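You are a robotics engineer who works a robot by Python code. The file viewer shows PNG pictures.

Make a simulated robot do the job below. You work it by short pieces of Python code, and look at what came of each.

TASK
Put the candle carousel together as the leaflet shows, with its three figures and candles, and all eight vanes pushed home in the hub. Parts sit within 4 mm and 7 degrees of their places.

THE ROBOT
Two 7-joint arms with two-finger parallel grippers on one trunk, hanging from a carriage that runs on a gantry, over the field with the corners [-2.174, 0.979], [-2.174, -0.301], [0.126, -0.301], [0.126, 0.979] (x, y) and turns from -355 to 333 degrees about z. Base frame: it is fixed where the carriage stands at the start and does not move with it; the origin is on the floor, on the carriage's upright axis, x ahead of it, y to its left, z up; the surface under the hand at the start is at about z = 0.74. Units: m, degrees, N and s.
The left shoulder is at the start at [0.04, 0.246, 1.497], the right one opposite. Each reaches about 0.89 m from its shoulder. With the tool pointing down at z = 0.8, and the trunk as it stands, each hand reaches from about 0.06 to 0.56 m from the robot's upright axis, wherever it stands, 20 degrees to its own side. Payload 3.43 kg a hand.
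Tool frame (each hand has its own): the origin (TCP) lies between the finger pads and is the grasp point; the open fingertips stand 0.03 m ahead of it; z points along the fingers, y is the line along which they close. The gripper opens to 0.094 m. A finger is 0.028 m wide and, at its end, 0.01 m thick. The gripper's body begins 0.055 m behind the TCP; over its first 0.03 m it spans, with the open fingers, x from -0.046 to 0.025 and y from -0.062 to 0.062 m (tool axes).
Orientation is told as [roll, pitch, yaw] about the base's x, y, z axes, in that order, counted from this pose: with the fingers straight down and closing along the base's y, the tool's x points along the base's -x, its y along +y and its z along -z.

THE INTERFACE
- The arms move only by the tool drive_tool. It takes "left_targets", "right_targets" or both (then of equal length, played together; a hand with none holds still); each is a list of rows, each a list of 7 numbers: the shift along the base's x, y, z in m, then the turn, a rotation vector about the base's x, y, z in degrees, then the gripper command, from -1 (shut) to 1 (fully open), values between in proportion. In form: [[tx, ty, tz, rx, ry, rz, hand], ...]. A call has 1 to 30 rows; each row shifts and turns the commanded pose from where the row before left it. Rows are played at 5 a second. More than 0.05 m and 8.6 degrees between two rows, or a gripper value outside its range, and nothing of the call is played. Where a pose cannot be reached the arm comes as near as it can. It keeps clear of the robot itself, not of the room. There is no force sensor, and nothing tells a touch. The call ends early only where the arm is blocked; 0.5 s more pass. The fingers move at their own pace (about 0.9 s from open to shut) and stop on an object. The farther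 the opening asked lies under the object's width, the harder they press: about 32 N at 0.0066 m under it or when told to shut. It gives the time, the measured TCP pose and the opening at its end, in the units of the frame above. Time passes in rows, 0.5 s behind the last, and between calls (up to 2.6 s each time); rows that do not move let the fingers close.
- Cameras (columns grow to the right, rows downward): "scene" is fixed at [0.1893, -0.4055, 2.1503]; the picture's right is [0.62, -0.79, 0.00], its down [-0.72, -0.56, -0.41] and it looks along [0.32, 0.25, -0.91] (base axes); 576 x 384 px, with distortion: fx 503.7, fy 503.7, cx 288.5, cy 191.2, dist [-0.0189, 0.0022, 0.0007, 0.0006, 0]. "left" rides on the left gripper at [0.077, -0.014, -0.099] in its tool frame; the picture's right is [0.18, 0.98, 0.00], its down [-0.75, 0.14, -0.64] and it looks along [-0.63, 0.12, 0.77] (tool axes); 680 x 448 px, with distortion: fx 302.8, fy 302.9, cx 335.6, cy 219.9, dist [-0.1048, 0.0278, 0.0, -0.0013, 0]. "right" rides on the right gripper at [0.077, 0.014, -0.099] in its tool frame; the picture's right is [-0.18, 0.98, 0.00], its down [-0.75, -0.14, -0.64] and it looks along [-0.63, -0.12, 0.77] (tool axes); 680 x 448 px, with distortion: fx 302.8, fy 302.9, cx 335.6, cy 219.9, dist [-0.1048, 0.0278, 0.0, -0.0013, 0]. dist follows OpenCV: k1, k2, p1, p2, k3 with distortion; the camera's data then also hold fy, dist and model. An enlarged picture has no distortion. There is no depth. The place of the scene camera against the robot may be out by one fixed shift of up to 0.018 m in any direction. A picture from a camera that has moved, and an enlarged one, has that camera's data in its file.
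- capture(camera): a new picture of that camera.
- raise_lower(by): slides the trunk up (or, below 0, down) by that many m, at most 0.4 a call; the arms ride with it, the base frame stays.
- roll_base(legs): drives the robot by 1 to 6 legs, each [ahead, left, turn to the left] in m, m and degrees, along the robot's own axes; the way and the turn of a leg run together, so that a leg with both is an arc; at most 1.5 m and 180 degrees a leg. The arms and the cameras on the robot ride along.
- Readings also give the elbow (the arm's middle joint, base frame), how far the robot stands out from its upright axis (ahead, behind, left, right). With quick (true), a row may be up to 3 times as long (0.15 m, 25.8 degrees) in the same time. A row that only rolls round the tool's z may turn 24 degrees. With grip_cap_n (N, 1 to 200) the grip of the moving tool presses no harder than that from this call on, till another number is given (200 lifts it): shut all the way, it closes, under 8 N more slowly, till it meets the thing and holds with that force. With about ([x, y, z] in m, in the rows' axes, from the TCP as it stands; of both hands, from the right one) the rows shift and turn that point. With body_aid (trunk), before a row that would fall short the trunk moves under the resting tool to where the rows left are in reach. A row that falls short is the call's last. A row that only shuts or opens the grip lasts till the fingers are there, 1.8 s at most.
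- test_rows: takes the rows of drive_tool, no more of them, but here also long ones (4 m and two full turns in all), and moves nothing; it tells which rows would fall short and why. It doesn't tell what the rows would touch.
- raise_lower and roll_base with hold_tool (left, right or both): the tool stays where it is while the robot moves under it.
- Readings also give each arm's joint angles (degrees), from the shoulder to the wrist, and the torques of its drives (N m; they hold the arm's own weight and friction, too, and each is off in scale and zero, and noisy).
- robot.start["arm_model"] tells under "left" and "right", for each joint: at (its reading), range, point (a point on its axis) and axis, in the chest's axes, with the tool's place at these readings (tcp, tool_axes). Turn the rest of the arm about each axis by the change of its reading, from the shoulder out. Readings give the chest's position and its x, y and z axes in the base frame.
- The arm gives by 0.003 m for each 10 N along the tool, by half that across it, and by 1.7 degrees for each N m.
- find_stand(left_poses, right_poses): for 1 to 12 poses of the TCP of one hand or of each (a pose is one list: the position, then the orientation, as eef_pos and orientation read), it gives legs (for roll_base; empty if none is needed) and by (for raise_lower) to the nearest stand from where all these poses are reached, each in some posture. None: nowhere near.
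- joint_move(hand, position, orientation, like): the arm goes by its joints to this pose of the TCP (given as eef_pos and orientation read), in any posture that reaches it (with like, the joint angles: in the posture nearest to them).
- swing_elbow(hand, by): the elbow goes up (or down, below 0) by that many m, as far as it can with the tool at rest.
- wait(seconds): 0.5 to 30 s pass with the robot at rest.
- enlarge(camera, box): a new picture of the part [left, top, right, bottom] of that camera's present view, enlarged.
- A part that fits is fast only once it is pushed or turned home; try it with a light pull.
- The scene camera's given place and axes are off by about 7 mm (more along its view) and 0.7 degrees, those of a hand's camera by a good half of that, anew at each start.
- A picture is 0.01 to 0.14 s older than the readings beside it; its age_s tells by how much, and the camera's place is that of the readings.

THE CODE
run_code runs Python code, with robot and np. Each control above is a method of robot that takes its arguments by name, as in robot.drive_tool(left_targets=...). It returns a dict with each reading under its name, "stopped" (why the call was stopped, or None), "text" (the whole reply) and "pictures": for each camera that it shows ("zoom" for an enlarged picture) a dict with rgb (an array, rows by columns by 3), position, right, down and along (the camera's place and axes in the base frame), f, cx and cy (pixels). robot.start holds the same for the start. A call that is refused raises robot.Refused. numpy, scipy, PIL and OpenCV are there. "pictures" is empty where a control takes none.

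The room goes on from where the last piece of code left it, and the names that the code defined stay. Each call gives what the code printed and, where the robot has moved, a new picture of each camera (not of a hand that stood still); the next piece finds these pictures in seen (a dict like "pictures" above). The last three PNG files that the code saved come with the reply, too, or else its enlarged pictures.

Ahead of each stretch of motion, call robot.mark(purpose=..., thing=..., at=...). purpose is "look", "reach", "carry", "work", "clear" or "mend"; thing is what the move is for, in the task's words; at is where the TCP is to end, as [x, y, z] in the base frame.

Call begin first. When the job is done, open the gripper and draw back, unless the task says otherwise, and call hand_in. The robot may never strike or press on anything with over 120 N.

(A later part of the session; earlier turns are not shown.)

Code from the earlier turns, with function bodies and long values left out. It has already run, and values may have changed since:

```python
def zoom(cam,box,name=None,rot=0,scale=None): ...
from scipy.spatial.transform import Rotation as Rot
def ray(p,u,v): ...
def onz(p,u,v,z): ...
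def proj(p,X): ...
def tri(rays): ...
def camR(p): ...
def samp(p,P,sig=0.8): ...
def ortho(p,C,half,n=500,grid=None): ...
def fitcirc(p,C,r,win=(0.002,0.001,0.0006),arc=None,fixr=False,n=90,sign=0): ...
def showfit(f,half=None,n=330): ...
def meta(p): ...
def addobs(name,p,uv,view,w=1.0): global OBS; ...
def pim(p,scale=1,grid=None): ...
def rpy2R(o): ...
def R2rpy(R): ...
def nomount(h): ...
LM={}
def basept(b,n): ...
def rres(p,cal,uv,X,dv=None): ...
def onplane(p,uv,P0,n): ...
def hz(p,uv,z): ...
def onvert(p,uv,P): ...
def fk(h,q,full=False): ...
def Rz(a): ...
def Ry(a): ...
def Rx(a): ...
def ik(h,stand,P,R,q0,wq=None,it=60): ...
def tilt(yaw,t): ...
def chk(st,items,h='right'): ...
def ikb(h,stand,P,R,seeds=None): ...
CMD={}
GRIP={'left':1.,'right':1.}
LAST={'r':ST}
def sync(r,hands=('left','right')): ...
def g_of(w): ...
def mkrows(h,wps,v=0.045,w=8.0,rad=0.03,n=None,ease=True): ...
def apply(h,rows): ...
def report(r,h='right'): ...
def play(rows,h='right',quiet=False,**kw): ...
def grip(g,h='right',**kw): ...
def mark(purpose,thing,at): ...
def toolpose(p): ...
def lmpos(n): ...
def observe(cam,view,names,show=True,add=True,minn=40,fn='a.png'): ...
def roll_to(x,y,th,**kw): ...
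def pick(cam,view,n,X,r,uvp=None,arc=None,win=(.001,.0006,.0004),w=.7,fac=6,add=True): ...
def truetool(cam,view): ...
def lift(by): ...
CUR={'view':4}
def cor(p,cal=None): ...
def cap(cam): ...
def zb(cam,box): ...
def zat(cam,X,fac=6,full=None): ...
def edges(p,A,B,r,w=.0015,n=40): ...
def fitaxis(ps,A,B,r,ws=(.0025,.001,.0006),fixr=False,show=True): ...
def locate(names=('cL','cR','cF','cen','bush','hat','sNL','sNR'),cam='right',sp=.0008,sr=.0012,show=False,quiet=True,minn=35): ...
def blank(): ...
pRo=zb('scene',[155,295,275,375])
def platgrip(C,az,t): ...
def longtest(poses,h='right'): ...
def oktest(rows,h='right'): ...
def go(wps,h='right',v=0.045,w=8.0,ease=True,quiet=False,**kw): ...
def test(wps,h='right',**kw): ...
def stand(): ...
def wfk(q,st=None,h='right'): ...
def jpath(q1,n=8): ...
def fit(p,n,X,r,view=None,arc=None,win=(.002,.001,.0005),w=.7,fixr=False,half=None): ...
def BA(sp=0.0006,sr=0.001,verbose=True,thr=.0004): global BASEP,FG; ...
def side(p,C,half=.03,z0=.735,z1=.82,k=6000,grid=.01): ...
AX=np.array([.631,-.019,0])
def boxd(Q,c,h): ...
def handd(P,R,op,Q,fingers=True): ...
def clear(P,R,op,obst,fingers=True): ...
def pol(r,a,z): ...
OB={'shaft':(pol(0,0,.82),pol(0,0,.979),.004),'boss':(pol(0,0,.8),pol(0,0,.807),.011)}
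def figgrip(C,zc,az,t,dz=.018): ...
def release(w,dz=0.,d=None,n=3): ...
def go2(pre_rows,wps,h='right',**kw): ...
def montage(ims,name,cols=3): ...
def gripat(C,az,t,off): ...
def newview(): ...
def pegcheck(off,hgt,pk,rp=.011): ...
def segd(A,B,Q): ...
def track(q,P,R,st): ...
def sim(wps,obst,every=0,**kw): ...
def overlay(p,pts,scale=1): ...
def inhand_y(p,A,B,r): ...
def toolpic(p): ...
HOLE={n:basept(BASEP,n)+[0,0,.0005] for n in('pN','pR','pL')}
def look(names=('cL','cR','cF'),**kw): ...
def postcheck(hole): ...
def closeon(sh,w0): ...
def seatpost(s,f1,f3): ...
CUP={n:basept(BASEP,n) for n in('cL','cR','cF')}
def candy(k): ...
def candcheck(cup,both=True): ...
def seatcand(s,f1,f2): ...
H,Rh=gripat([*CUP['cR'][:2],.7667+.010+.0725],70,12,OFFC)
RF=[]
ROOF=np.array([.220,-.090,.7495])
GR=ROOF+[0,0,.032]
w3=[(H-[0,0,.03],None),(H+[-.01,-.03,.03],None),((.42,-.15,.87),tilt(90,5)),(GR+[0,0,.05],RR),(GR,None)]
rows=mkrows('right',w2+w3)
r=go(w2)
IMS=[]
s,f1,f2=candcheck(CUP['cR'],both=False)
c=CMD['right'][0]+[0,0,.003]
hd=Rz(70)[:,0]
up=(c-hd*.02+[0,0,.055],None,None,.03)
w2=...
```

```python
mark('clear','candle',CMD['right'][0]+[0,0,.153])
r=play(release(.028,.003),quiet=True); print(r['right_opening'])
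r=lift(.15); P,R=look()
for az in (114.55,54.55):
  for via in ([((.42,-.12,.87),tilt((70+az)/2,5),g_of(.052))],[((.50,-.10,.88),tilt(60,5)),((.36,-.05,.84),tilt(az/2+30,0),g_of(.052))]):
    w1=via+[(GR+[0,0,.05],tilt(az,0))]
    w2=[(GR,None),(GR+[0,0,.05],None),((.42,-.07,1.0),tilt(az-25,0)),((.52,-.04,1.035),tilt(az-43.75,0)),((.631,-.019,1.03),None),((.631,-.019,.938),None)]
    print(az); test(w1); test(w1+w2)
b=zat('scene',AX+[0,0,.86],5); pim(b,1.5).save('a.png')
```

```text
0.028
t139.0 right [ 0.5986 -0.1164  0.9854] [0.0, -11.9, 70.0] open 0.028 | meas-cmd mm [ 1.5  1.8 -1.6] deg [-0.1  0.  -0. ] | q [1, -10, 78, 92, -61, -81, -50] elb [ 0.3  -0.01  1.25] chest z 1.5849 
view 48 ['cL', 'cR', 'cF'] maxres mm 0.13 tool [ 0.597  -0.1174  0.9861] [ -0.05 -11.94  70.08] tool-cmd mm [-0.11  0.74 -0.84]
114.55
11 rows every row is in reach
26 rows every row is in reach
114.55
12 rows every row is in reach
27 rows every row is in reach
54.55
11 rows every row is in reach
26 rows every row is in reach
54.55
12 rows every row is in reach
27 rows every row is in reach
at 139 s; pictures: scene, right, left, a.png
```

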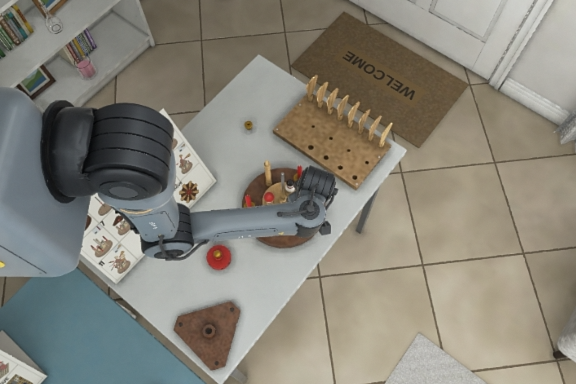

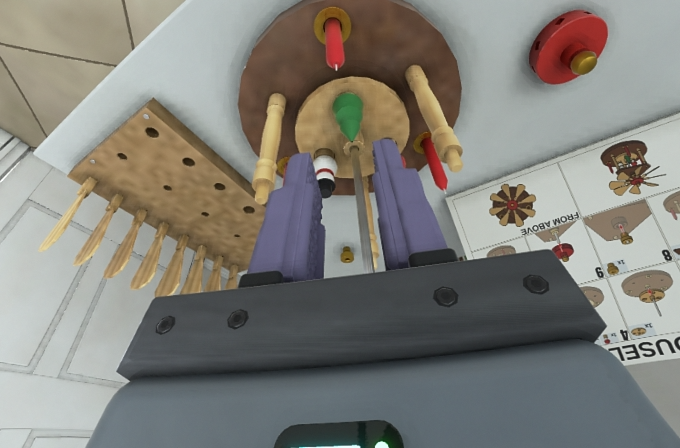

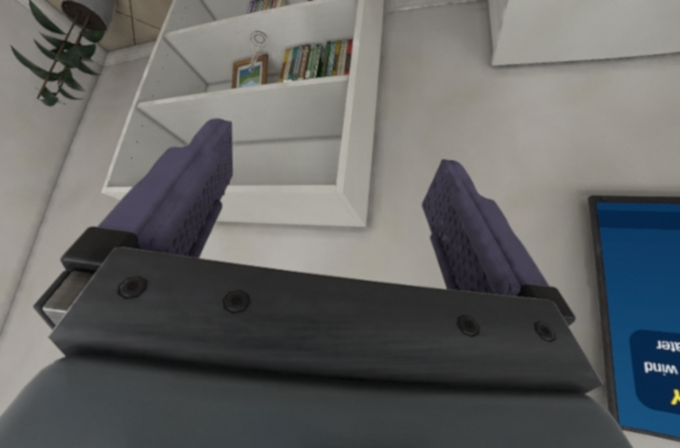

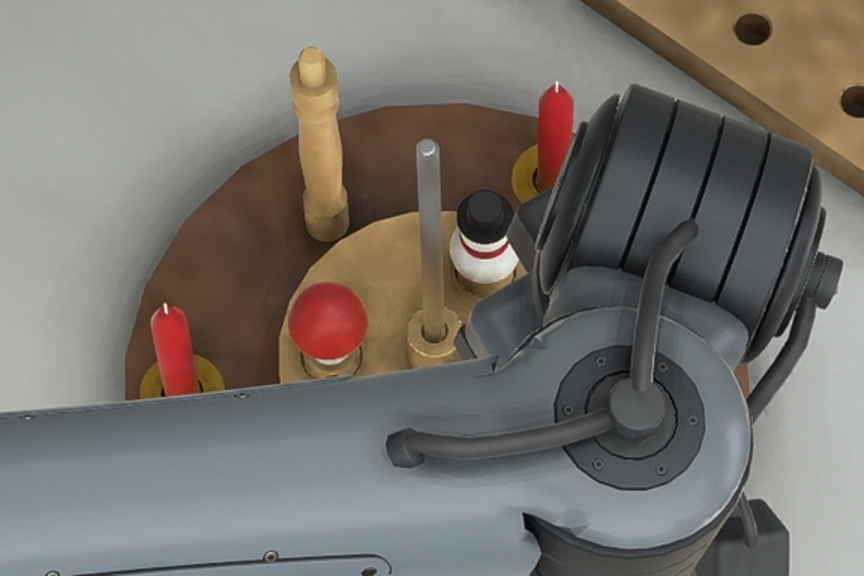

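```python
IMS=[]; ZT=.7657+(.9083-.7618)
for n in('pN','pR'): fit(zat('right',[*HOLE[n][:2],ZT],6),'top'+n,[*HOLE[n][:2],ZT],.0036,48,win=(.002,.0007,.0003)); print(HOLE[n])
pHubTop=zat('right',[.39,.025,.76],3.5)
az=114.55; RR=tilt(az,0); GR=ROOF+[0,0,.0325]
mark('reach','roof',GR)
r=go([((.50,-.13,.93),tilt(82,7),g_of(.04)),((.34,-.11,.85),tilt(102,2),g_of(.052)),(GR+[0,0,.045],RR)]); newview(); v=CUR['view']
for n in('pN','pR','pL'): fit(zat('scene',[*HOLE[n][:2],ZT],6),'top'+n,[*HOLE[n][:2],ZT],.0037,v,win=(.002,.0007,.0004),w=.4); print(HOLE[n])
fit(zat('scene',[.631,-.019,.979],6),'shaft',[.631,-.019,.979],.003,win=(.0015,.0007),arc='far')
montage(IMS,'a.png',8); pim(zat('scene',AX+[0,0,.86],5),1.3).save('b.png')
```

```text
right toppN [ 0.5482 -0.0353  0.9122] 0.00356 79 0.035
[ 0.5485 -0.0349  0.7657]
right toppR [ 0.6856 -0.0829  0.9122] 0.00358 81 0.029
[ 0.6859 -0.0828  0.7657]
t141.8 right [ 0.2216 -0.0912  0.8271] [0.1, 0.0, 114.5] open 0.0518 | meas-cmd mm [ 1.6 -1.2  0.1] deg [-0.   0.1 -0. ] | q [-50, -10, 9, 80, -1, -28, -89] elb [ 0.09 -0.14  1.35] chest z 1.5857 
scene toppN [ 0.5485 -0.0357  0.9122] 0.00409 60 0.082
[ 0.5485 -0.0349  0.7657]
scene toppR [ 0.6858 -0.0837  0.9122] 0.00432 54 0.055
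[ 0.6859 -0.0828  0.7657]
scene toppL [0.6592 0.0603 0.9122] 0.00383 60 0.122
[0.6586 0.0601 0.7657]
scene shaft [ 0.6305 -0.0193  0.979 ] 0.00398 85 0.085
at 142 s; pictures: scene, right, a.png, b.png
```

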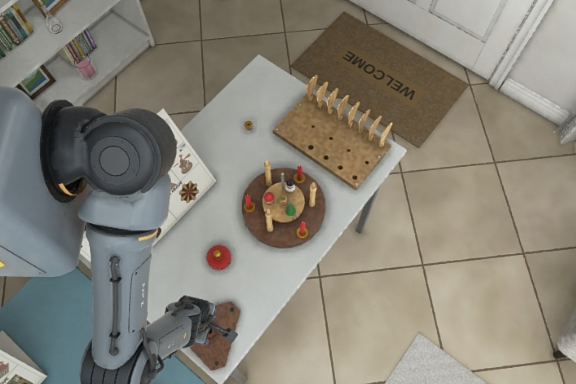

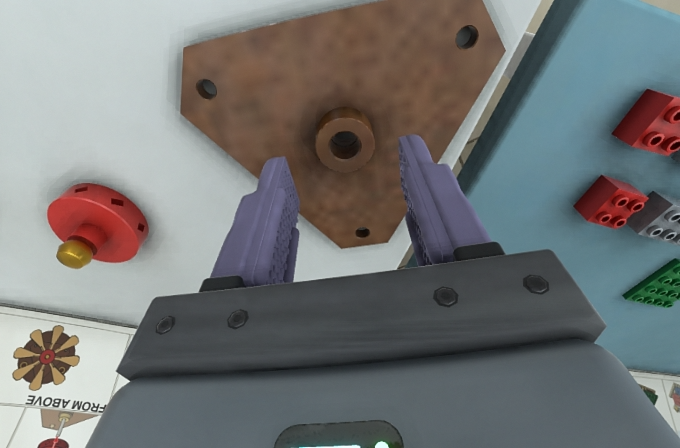

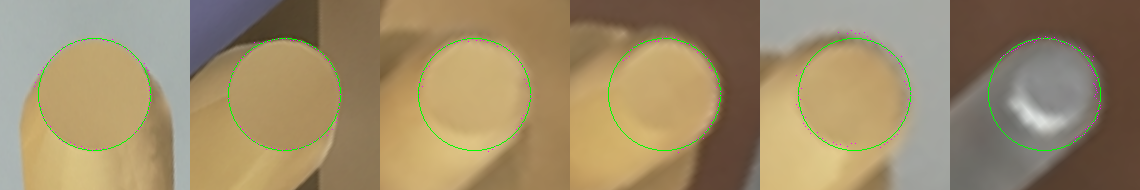

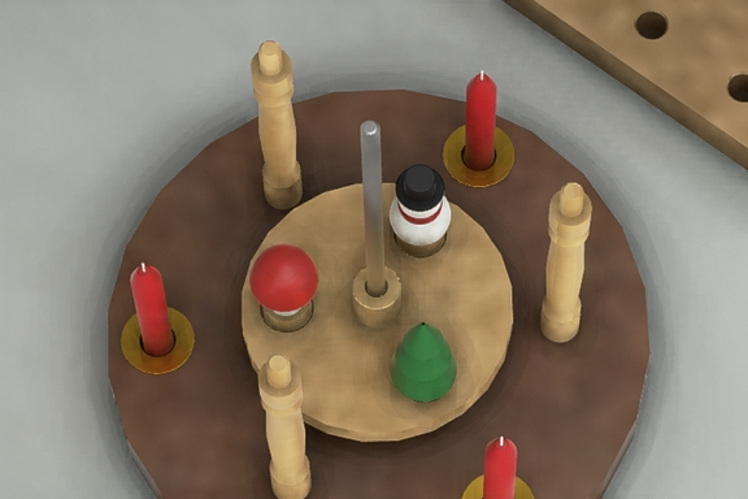

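```python
IMS=[]; v=CUR['view']
for k,X in enumerate(RF):
    fit(pRo,'rh%d'%k,X,.0058,2,w=.4); fit(zat('right',X,6),'rh%d'%k,X,.0058,v,w=.7)
fit(pRo,'rboss',[.2201,-.0891,.7635],.0168,2,'far',w=.4); fit(zat('right',[.22,-.09,.767],4),'rboss',[.22,-.09,.767],.017,v,'far',win=(.003,.001,.0005))
montage(IMS,'a.png',8)
BA(verbose=1); print([LM[n] for n in('rh0','rh1','rh2','rboss')])
P,R=truetool('right',v); print(P,R2rpy(R),(P-CMD['right'][0])*1e3)
pHub4=zb('right',[30,170,170,280]); pim(pHub4).save('b.png')
```

```text
scene rh0 [ 0.1852 -0.0138  0.7495] 0.0058 77 0.127
right rh0 [ 0.1843 -0.0154  0.7495] 0.00557 84 0.028
scene rh1 [ 0.3035 -0.098   0.7495] 0.00591 70 0.118
right rh1 [ 0.3031 -0.0998  0.7495] 0.00574 79 0.054
scene rh2 [ 0.1713 -0.1584  0.7495] 0.00606 68 0.114
right rh2 [ 0.1707 -0.1608  0.7495] 0.00584 75 0.066
scene rboss [ 0.2201 -0.089   0.7635] 0.01674 75 0.123
right rboss [ 0.2193 -0.0915  0.767 ] 0.01707 88 0.03
  res left 0 pN [0.52 0.07]
  res scene 0 hat [-0.2 -0.5]
  res right 0 sFR [0.42 0.04]
  res scene 49 toppR [-0.52  0.12]
  res scene 2 rh2 [0.4  0.14]
cost 224.2 595
left [-0.28  2.86  7.72] [ 0.021 -0.136 -0.071] sd [0.27 0.51 0.54] [0.09 0.08 0.06]
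right [-4.4   2.07  0.68] [ 0.254 -0.009 -0.011] sd [0.15 0.36 0.3 ] [0.03 0.03 0.02]
scene [-5.74 -7.4   0.53] [-0.005 -0.39  -0.178] sd [2.12 2.02 0.94] [0.08 0.08 0.04]
base [ 0.6311 -0.0193 -2.9527  0.766   0.102   0.084   0.0159  0.001 ] -169.18 sd [0.12 0.11 0.58 0.49 0.06 0.14 0.26 0.24] FG [ 0.0136 -0.0133  0.0293  0.0007]
[array([ 0.1852, -0.0143,  0.7502]), array([ 0.3038, -0.0985,  0.75  ]), array([ 0.1717, -0.1593,  0.7505]), array([ 0.2201, -0.0901,  0.7673])]
[ 0.2206 -0.0912  0.8273] [  0.0363   0.046  114.6134] [ 0.5939 -1.1857  0.2768]
at 142 s; pictures: a.png, b.png
```

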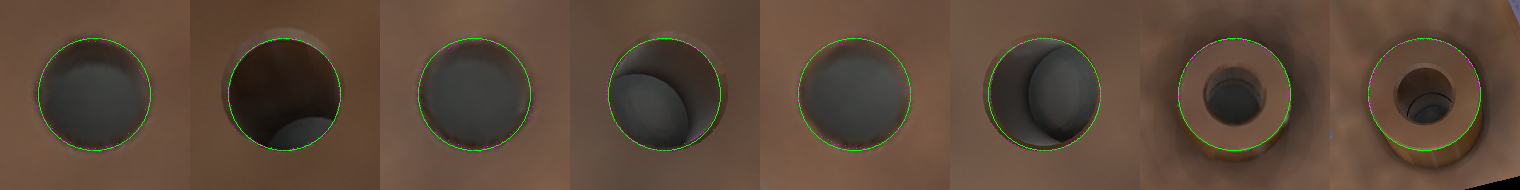

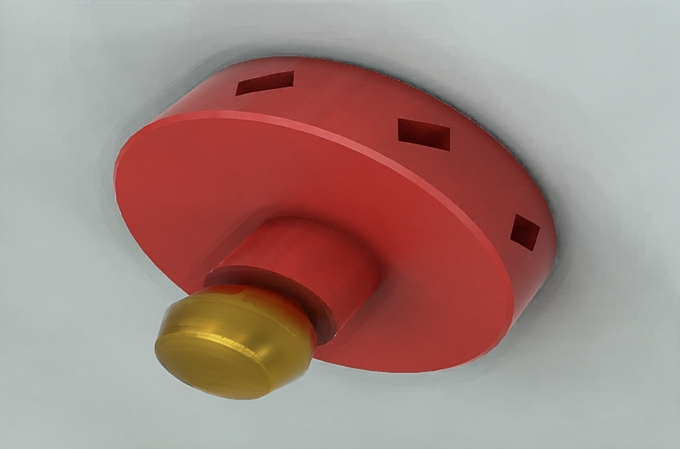

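```python
off=P-CMD['right'][0]; GR=np.array([.2202,-.0904,.7838])
mark('reach','roof',GR)
r=go([(GR-off*.7,RR,g_of(.048),.018)]); newview(); v=CUR['view']; IMS=[]
for k in(0,1,2):
    n='rh%d'%k; f=cap('right'); u,vv=proj(cor(f),LM[n]); print(n,u,vv)
    if 15<u<665 and 10<vv<200 and k: fit(zat('right',LM[n],5),n,LM[n],.0057,v,w=.7)
fit(zat('right',LM['rboss'],3),'rboss',LM['rboss'],.017,v,'far',win=(.002,.001,.0005))
BA(verbose=0); P,R=truetool('right',v); print(P,R2rpy(R))
RIN={n:R.T@(LM[n]-P) for n in('rh0','rh1','rh2','rboss')}; print(RIN); RUP=R.T@np.array([0,0,1.])
montage(IMS,'a.png',8)
assert abs(RIN['rboss'][1])<.0015
r=grip(-1,grip_cap_n=200)
HV=np.array([.631,-.0193,1.034]); RH=tilt(70.8,0)
w2=[(CMD['right'][0]+[0,0,.05],None,None,.025),((.36,-.08,.98),tilt(az-20,0)),((.49,-.045,1.04),RH),(HV,None,None,.035)]
test(w2)
```

```text
t143.1 right [ 0.2203 -0.0889  0.7839] [0.0, 0.0, 114.5] open 0.0477 | meas-cmd mm [0.5 0.7 0.3] deg [-0.  0. -0.] | q [-43, -8, 9, 66, -1, -23, -89] elb [ 0.12 -0.14  1.32] chest z 1.5857 
rh0 364.8108577928905 274.14690754470223
rh1 171.94025036730272 114.67890318427226
right rh1 [ 0.3019 -0.099   0.75  ] 0.00566 77 0.045
rh2 501.4962599864814 50.12485958780391
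right rh2 [ 0.1704 -0.1595  0.7505] 0.00575 71 0.066
right rboss [ 0.2184 -0.09    0.7673] 0.01655 76 0.101
[ 0.2202 -0.0899  0.784 ] [ -0.024    0.0225 114.5488]
{'rh0': array([-0.0833,  0.0007,  0.0334]), 'rh1': array([ 0.042 , -0.0727,  0.0357]), 'rh2': array([0.0427, 0.0731, 0.0333]), 'rboss': array([0.0008, 0.0007, 0.0147])}
t144.0 right [ 0.2204 -0.089   0.7836] [0.3, 0.1, 114.5] open 0.0332 | meas-cmd mm [ 0.6  0.6 -0. ] deg [-0.2  0.2 -0.1] | q [-43, -8, 9, 66, -1, -23, -89] elb [ 0.12 -0.13  1.32] chest z 1.5857 
16 rows every row is in reach
at 144 s; pictures: scene, right, a.png
```

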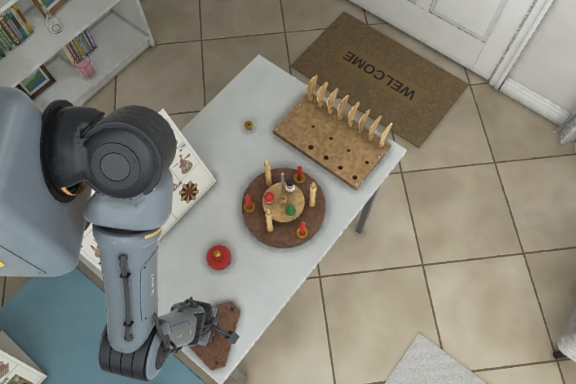

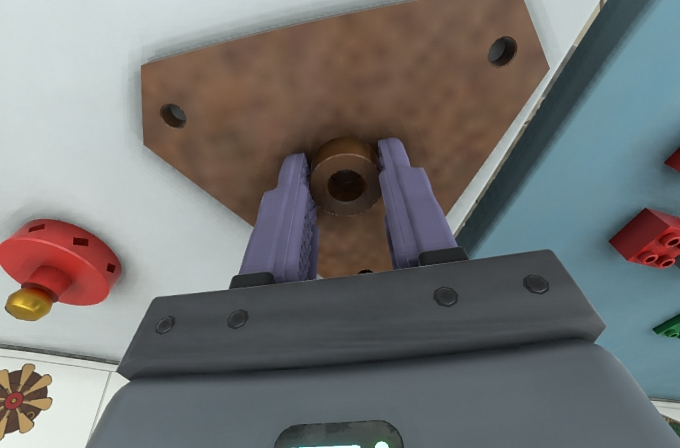

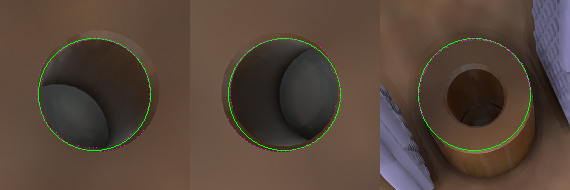

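```python
mark('carry','roof',[.631,-.019,.94])
r=go(w2); P,R=look(('cL','cR','cF','bush','hole','sNR'),show=True)
a=zb('right',[120,0,560,290]); b=zat('scene',[.631,-.019,.97],4.5)
montage([pim(a,1,50),pim(b,1,50)],'a.png')
```

```text
t149.4 right [ 0.6328 -0.0185  1.0334] [0.2, 0.1, 70.6] open 0.0332 | meas-cmd mm [ 1.8  0.8 -0.6] deg [-0.   0.2 -0.2] | q [-4, 58, -21, 96, -68, -34, 61] elb [ 0.49 -0.25  1.39] chest z 1.5855 
view 51 ['sNR'] maxres mm 0.0 tool [ 0.6319 -0.0188  1.0337] [ 0.23  0.13 70.74] tool-cmd mm [ 0.9   0.55 -0.34]
at 149 s; pictures: scene, right, loc.png, a.png
```

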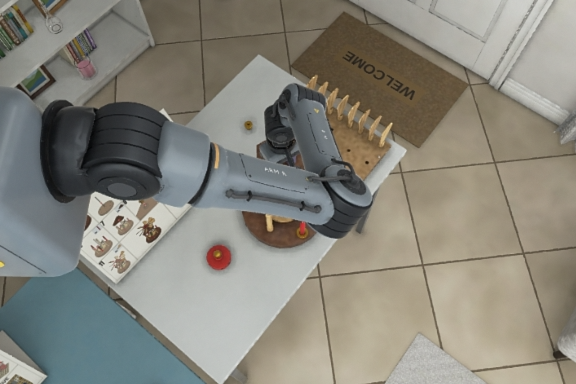

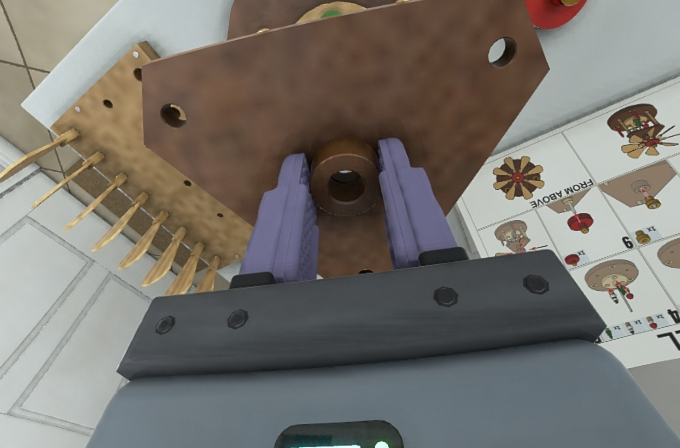

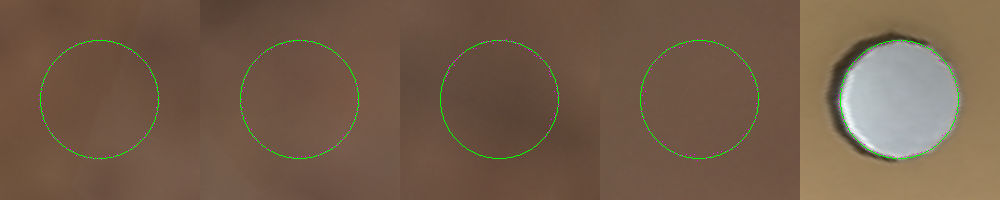

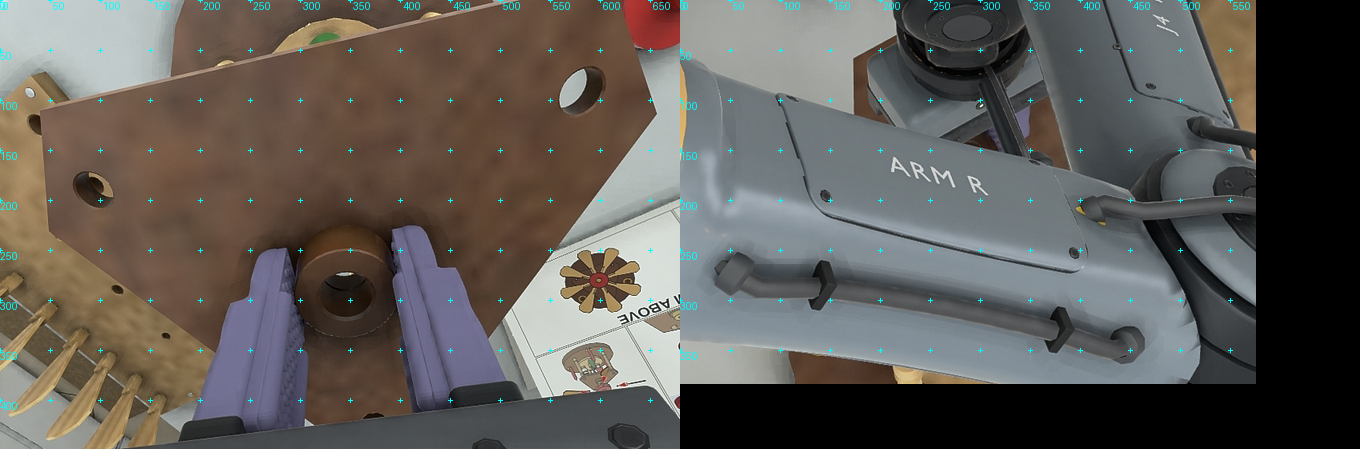

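```python
P,R=look(('sNR','sFR','sFL'))
def roofpose(show=True):
    P,R=CUR['tool']; zt_=P[2]-.033; out=[]
    for a_,n in((-49.2,'pR'),(190.8,'pN')):
        X=pol(.084,a_,zt_); p=zat('right',X,5); d=X-p['position']; az=np.degrees(np.arctan2(d[1],d[0]))
        f=fit(p,n,X-[0,0,.0008],.0056,arc=(az-60,az+60),fixr=True,win=(.002,.0007,.0003)); g=fit(p,n+'rim',[*f['C'][:2],zt_],.0064,win=(.0006,.0004,.0003),n=None) if False else None
        h=fit(p,n+'near',[*f['C'][:2],zt_-.0008],.0056,arc=(az+110,az+250),fixr=True,win=(.0007,.0004)); out.append((f['C']+h['C'])/2)
    X=pol(0,0,zt_+.0163); f=fit(zat('right',X,3.5),'boss',X,.0169,arc=(20,120),win=(.002,.001,.0005),fixr=True)
    v=out[0]-out[1]; ang=np.degrees(np.arctan2(v[1],v[0])); mid=(out[0]+out[1])/2; c=mid[:2]+np.array([-v[1],v[0]])/np.linalg.norm(v[:2])*.042
    print('holes',out,'dist',np.linalg.norm(v),'want',HOLE['pR'],HOLE['pN'],'angle',ang,'centre',c); return c,ang
IMS=[]; c,ang=roofpose(); v=HOLE['pR']-HOLE['pN']; ang0=np.degrees(np.arctan2(v[1],v[0])); print(ang0)
montage([i.resize((300,300)) for i in IMS],'a.png',6)
```

```text
view 52 ['sNR', 'sFR', 'sFL'] maxres mm 0.26 tool [ 0.6321 -0.019   1.0338] [ 0.27  0.02 70.7 ] tool-cmd mm [ 1.11  0.27 -0.18]
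right pR [ 0.6872 -0.0832  1.    ] 0.0056 55 0.107
right pRnear [ 0.6868 -0.0825  1.    ] 0.0056 73 0.018
right pN [ 0.5498 -0.0345  1.    ] 0.0056 90 0.014
right pNnear [ 0.5498 -0.0344  1.    ] 0.0056 85 0.011
right boss [ 0.6326 -0.0181  1.0171] 0.0169 87 0.04
holes [array([ 0.687 , -0.0829,  1.    ]), array([ 0.5498, -0.0345,  1.    ])] dist 0.14546588938685434 want [ 0.6859 -0.0828  0.7657] [ 0.5485 -0.0349  0.7657] angle -19.43947621824988 centre [ 0.6324 -0.0191]
-19.20401021423406
at 149 s; pictures: a.png
```

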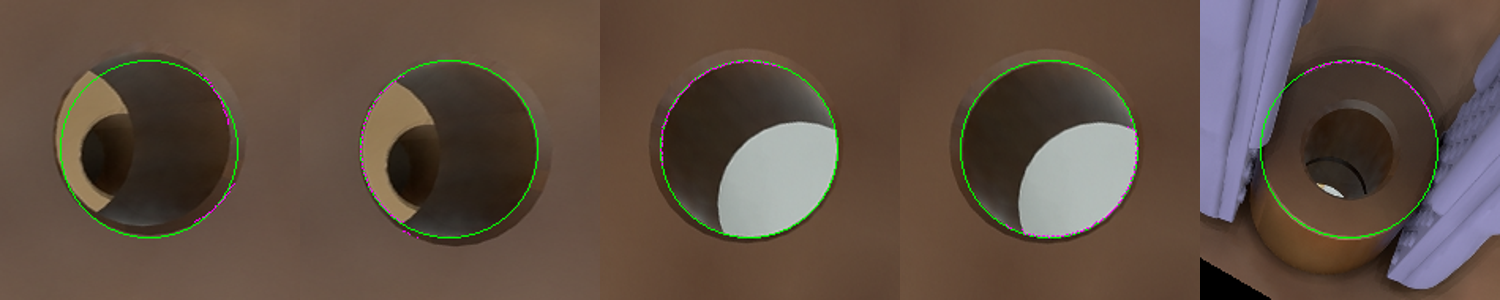

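```python
c=CMD['right'][0]+[-.0013,-.0006,0]; Rc=Rz(.17)@CMD['right'][1]; Rc=Rot.from_matrix(tilt(70.7,0)@R.T).as_matrix()@Rc
r=go([(c-[0,0,.008],Rc,None,.012),(c-[0,0,.072],None,None,.02)]); P,R=look(('sNR','sFR','sFL'))
IMS=[]; c,ang=roofpose()
ims=[ortho(zat('right',[*HOLE[n][:2],ZT],5),[*HOLE[n][:2],ZT],.015,400,.005) for n in('pR','pN')]
montage(ims+[pim(zat('scene',[.631,-.019,.92],4.5))],'a.png',6)
```

```text
t151.0 right [ 0.6304 -0.0204  0.9613] [0.2, 0.0, 70.6] open 0.0332 | meas-cmd mm [ 0.7 -0.5 -0.7] deg [ 0.1  0.5 -0.4] | q [-2, 51, -26, 83, -57, -35, 48] elb [ 0.48 -0.23  1.36] chest z 1.5855 
view 53 ['sNR', 'sFR', 'sFL'] maxres mm 0.26 tool [ 0.6306 -0.0202  0.9611] [ 0.23 -0.09 70.72] tool-cmd mm [ 0.91 -0.29 -0.95]
right pR [ 0.6852 -0.0836  0.9273] 0.0056 90 0.013
right pRnear [ 0.6853 -0.0836  0.9273] 0.0056 69 0.025
right pN [ 0.5484 -0.0356  0.9273] 0.0056 90 0.013
right pNnear [ 0.5483 -0.0356  0.9273] 0.0056 61 0.011
right boss [ 0.6312 -0.0195  0.9444] 0.0169 57 0.109
holes [array([ 0.6853, -0.0836,  0.9273]), array([ 0.5484, -0.0356,  0.9273])] dist 0.1450503752085551 want [ 0.6859 -0.0828  0.7657] [ 0.5485 -0.0349  0.7657] angle -19.31716100495527 centre [ 0.6307 -0.02  ]
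at 151 s; pictures: scene, right, a.png
```

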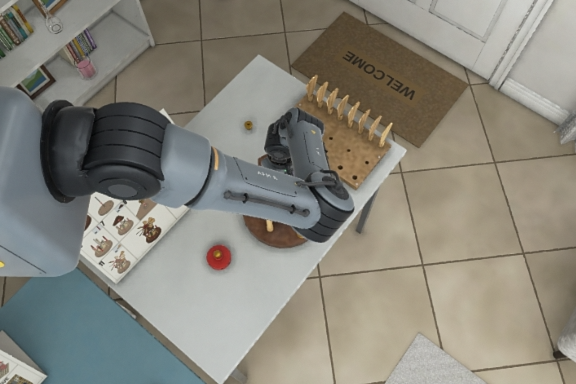

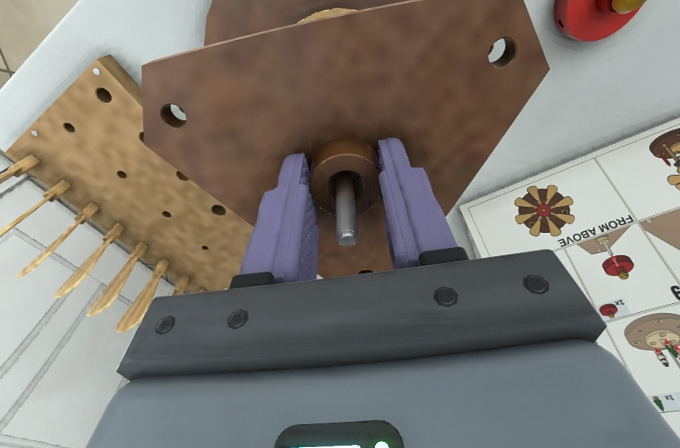

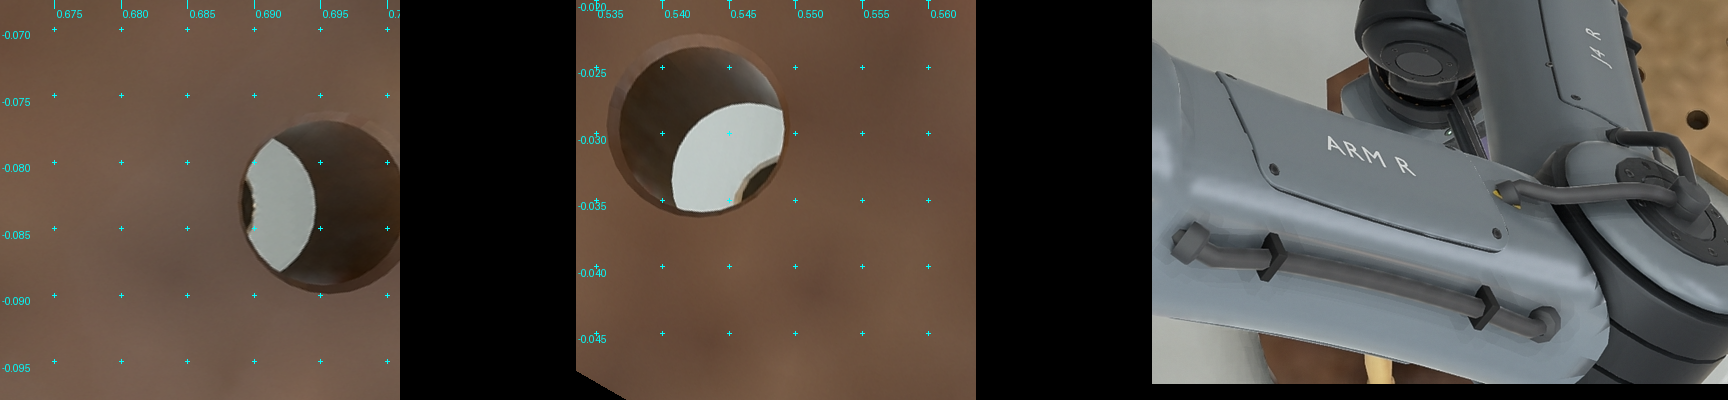

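```python
c=CMD['right'][0]+[.0003,.0005,0]; t0_=np.array(r['right_joint torques'])
r=go([(c-[0,0,.002],None,None,.005),(c-[0,0,.0235],None,None,.005)]); print(np.array(r['right_joint torques'])-t0_)
P,R=look(('sNR','sFR','sFL')); print('roof bottom',P[2]-.0445)
a=zb('right',[120,0,560,290]); pim(a).save('a.png')
```

```text
t152.6 right [ 0.6311 -0.0184  0.939 ] [0.1, 0.1, 70.6] open 0.0332 | meas-cmd mm [1.1 1.  0.5] deg [ 0.   0.4 -0.4] | q [-1, 49, -28, 79, -53, -35, 44] elb [ 0.48 -0.22  1.35] chest z 1.5856 
[-0.99 -0.53 -1.28 -1.37 -0.05  0.14  0.04]
view 54 ['sNR', 'sFR', 'sFL'] maxres mm 0.26 tool [ 0.6311 -0.0194  0.9387] [ 0.14 -0.01 70.71] tool-cmd mm [1.14 0.   0.25]
roof bottom 0.8942468287581474
at 153 s; pictures: scene, right, a.png
```

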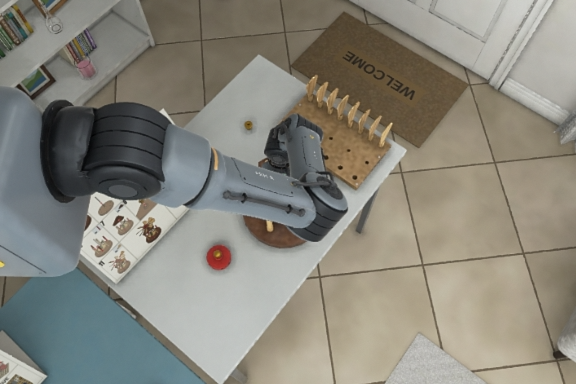

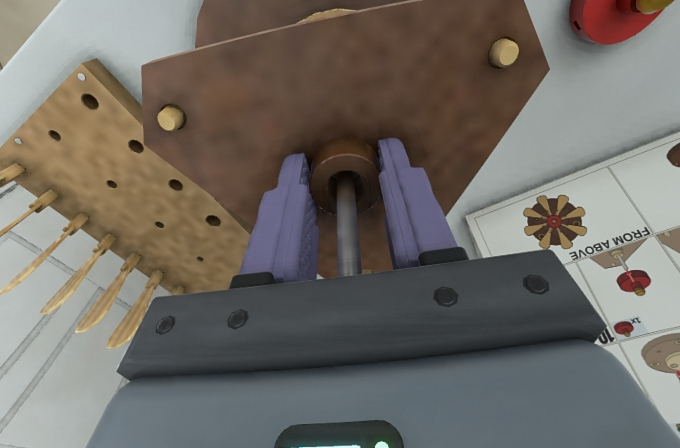

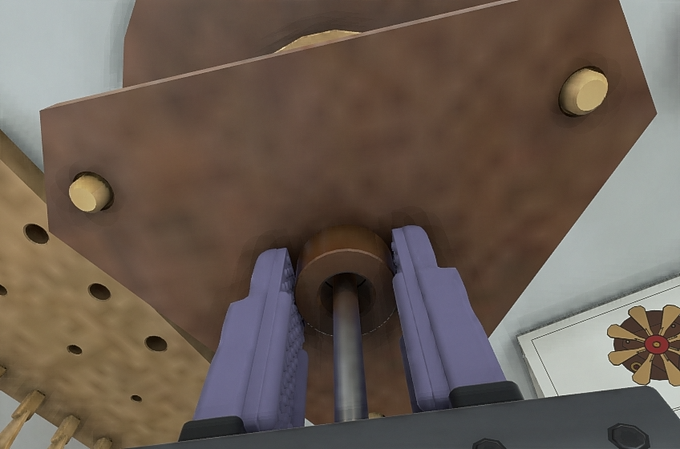

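```python
t0_=np.array(r['right_joint torques'])
mark('work','roof',CMD['right'][0]-[0,0,.004])
r=go([(CMD['right'][0]-[0,0,.004],None,None,.003)]); print(np.array(r['right_joint torques'])-t0_)
P,R=look(('sNR','sFR','sFL')); print('roof bottom',P[2]-.0445)
IMS=[]
for n in('pN','pR'): fit(zat('right',[*HOLE[n][:2],ZT],6),'top'+n,[*HOLE[n][:2],ZT],.0036,CUR['view'],win=(.002,.0007,.0003)); print(HOLE[n])
montage(IMS,'a.png')
```

```text
t153.3 right [ 0.6319 -0.0186  0.9404] [0.1, 0.0, 70.6] open 0.0332 | meas-cmd mm [1.9 0.8 5.9] deg [ 0.1  0.4 -0.4] | q [-1, 49, -28, 79, -53, -35, 44] elb [ 0.48 -0.22  1.35] chest z 1.5857 
[-1.75 -1.53 -1.56 -1.68  0.47 -0.22 -0.05]
view 55 ['sNR', 'sFR'] maxres mm 0.18 tool [ 0.6314 -0.0191  0.9398] [ 0.21  0.06 70.79] tool-cmd mm [1.36 0.34 5.33]
roof bottom 0.8953333622463029
right toppN [ 0.549  -0.0351  0.9122] 0.0038 55 0.046
[ 0.5485 -0.0349  0.7657]
right toppR [ 0.6861 -0.0828  0.9122] 0.00459 39 0.066
[ 0.6859 -0.0828  0.7657]
at 153 s; pictures: scene, a.png
```

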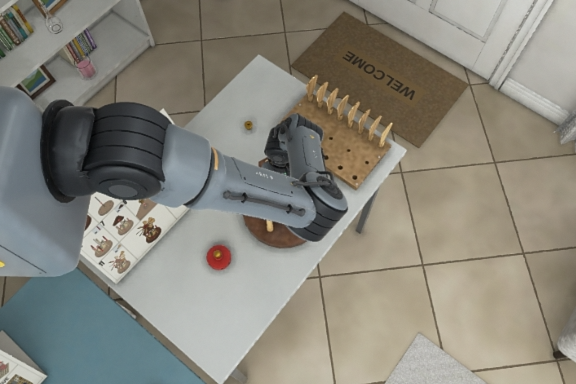

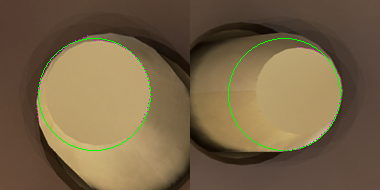

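```python
OB={'shaft':OB['shaft'],'rboss':(pol(0,0,.906),pol(0,0,.9065),.017),'pL':OB['pL'],'pN':OB['pN'],'pR':OB['pR'],'vanes':OB['vanes'],'leaf':OB['leaf']}
c=CMD['right'][0]+[0,0,.005]; hd=Rz(70.8)[:,0]
BUSH=LM['bush'].copy(); GB=np.array([*BUSH[:2],.7860]); RB=tilt(55,0); print(BUSH)
w1=[(c+hd*.005+[0,0,.025],None,None,.025),(c+hd*.07+[0,0,.045],None),(GB+[0,0,.21],RB)]
GRIP['right']=g_of(.046); sim(w1,OB); GRIP['right']=-1
mark('clear','roof',w1[1][0])
r=play(release(.046,.005),quiet=True); print(r['right_opening'])
mark('reach','bush',GB)
r=go(w1); P,R=look(('bush','sNL','sFL','hole'))
a=zat('scene',AX+[0,0,.9],4.5); pim(a,1.3).save('a.png')
```

```text
[0.781  0.2466 0.766 ]
10 rows; end q [52, 12, -29, 10, -45, -46, 29] elbow [0.56 0.09 1.4 ] {'shaft:body': (15, 0), 'rboss:tip': (6, 0), 'pL:tip': (44, 3), 'pN:fing': (39, 0), 'pR:fing': (40, 0)}
every row is in reach
0.0463
t156.6 right [0.7811 0.248  0.9968] [0.5, 0.1, 54.7] open 0.0463 | meas-cmd mm [0.1 1.4 0.8] deg [ 0.2  0.5 -0.3] | q [50, 12, -24, 12, -44, -50, 26] elb [0.56 0.08 1.39] chest z 1.5852 
view 56 ['bush', 'sNL', 'sFL'] maxres mm 0.14 tool [0.7808 0.2473 0.997 ] [ 0.4  -0.05 54.91] tool-cmd mm [-0.27  0.63  0.98]
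at 157 s; pictures: scene, right, a.png
```

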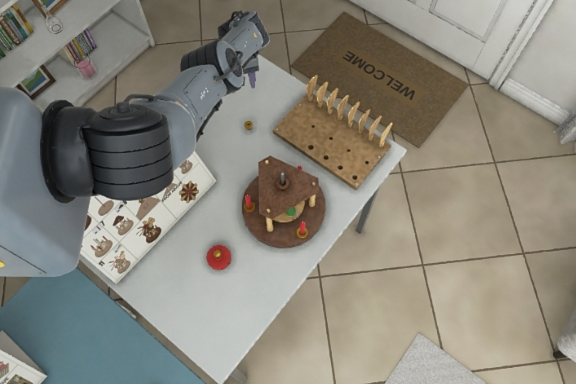

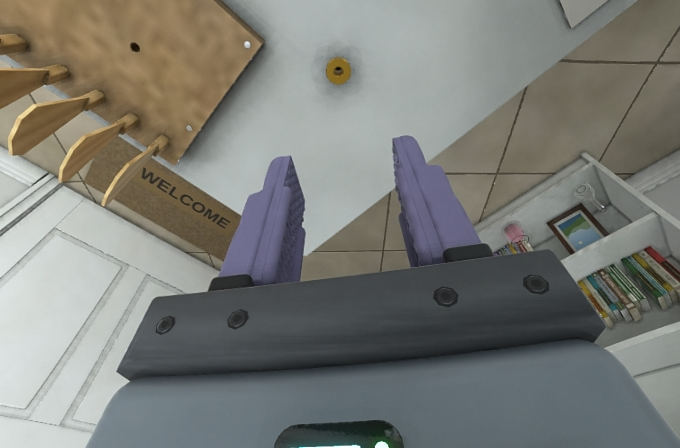

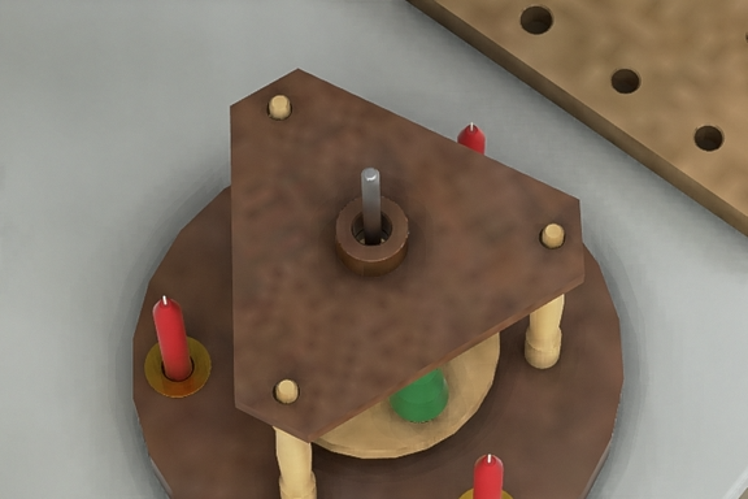

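```python
IMS=[]
fs=fit(zat('scene',[.631,-.019,.978],6),'shaft',[.631,-.019,.978],.004,win=(.0015,.0007),arc='far'); fb=fit(zat('scene',[.631,-.019,.9228],6),'rboss',[.631,-.019,.9228],.0169,arc='near',win=(.001,.0005))
r=lift(-.211); P,R=look(('bush','sNL','sFL'))
print(R.T@(LM['bush']-P))
a0=zb('right',[250,90,440,240]); montage([pim(a0,1,50)]+IMS,'a.png')
```

```text
scene shaft [ 0.6308 -0.0192  0.978 ] 0.00401 85 0.085
scene rboss [ 0.6308 -0.019   0.9228] 0.01695 84 0.072
t159.8 right [0.781  0.2466 0.7848] [0.5, 0.0, 54.7] open 0.0463 | meas-cmd mm [-0.  -0.  -0.2] deg [ 0.3  0.4 -0.3] | q [50, 12, -24, 13, -43, -50, 26] elb [0.56 0.08 1.18] chest z 1.3748 
view 57 ['bush', 'sNL', 'sFL'] maxres mm 0.11 tool [0.7806 0.2472 0.7854] [ 0.34 -0.09 54.85] tool-cmd mm [-0.39  0.58  0.37]
[ 0.0003 -0.0008  0.0194]
at 160 s; pictures: scene, right, left, a.png
```

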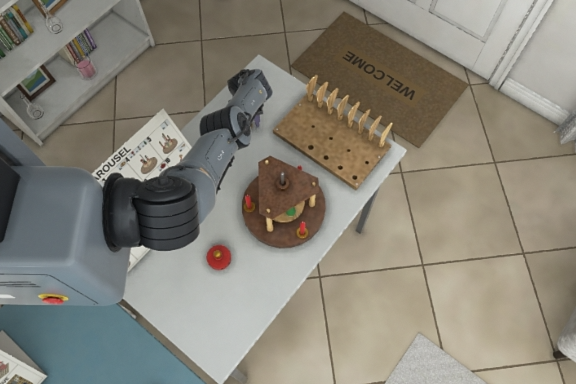

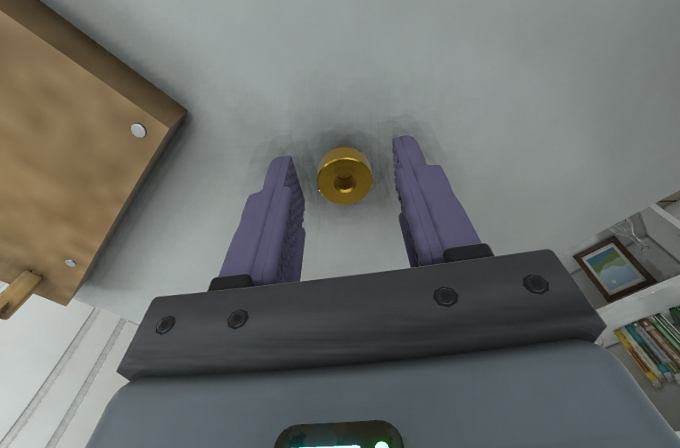

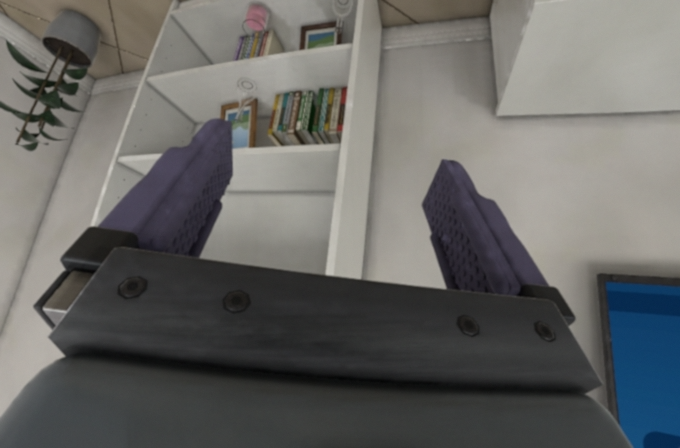

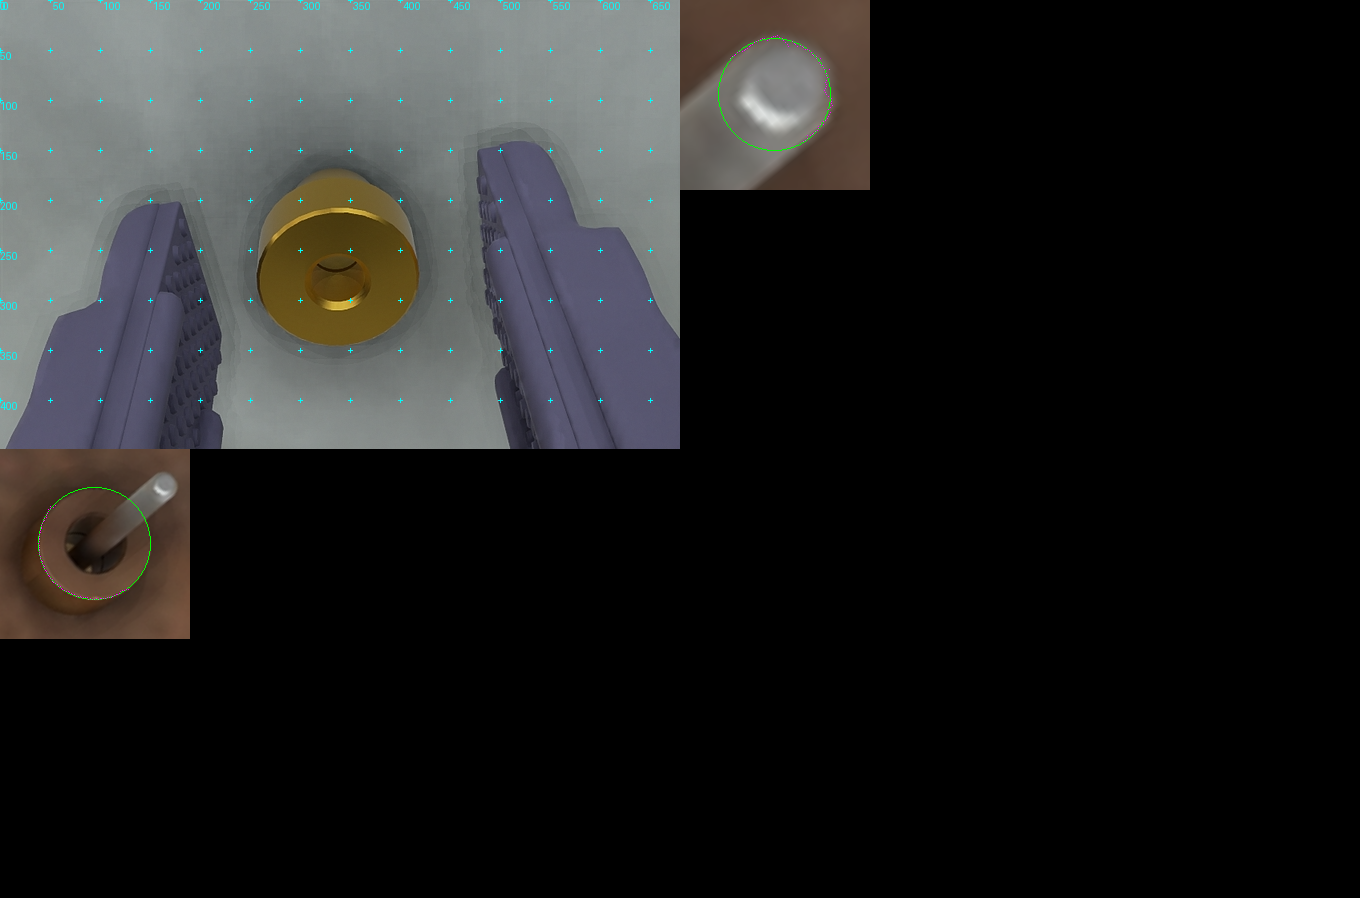

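```python
r=closeon(RB[:,1]*-.0008+[0,0,.001],.036)
mark('carry','bush',[.631,-.019,.954])
r=lift(.2)
RB2=tilt(20,0); HV=np.array([.6308,-.0192,1.035])
w=[((.70,.10,1.04),tilt(35,0)),(HV,RB2,None,.035)]; sim(w,OB)
r=go(w); P,R=look(('cL','cR','cF','sNL','sNR','hole'))
a=zb('right',[250,40,440,240]); b=zat('scene',[.631,-.019,.97],6)
montage([pim(a,1,50),pim(b,1,50)],'a.png')
```

```text
t161.0 right [0.7817 0.2466 0.7857] [0.4, 0.0, 54.8] open 0.0247 | meas-cmd mm [ 0.   0.4 -0.3] deg [ 0.2  0.3 -0.2] | q [49, 12, -23, 14, -43, -51, 26] elb [0.56 0.08 1.18] chest z 1.375 
t164.0 right [0.7818 0.2468 0.9862] [0.4, 0.0, 54.8] open 0.0247 | meas-cmd mm [0.1 0.6 0.2] deg [ 0.2  0.3 -0.2] | q [49, 13, -23, 15, -44, -51, 27] elb [0.56 0.08 1.38] chest z 1.5734 
10 rows; end q [-10, 47, -3, 97, -80, -44, 108] elbow [ 0.45 -0.24  1.34] {'shaft:tip': (22, 8)}
every row is in reach
t166.5 right [ 0.6307 -0.0177  1.0344] [0.1, 0.1, 19.8] open 0.0247 | meas-cmd mm [-0.1  1.5 -0.6] deg [ 0.1  0.1 -0.2] | q [-3, 61, -23, 99, -68, -33, 115] elb [ 0.5  -0.26  1.4 ] chest z 1.5743 
view 58 ['cL', 'cR', 'sNL', 'sNR', 'hole'] maxres mm 0.25 tool [ 0.6305 -0.0184  1.0352] [ 0.1  -0.01 19.91] tool-cmd mm [-0.3   0.78  0.22]
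at 166 s; pictures: scene, right, left, a.png
```

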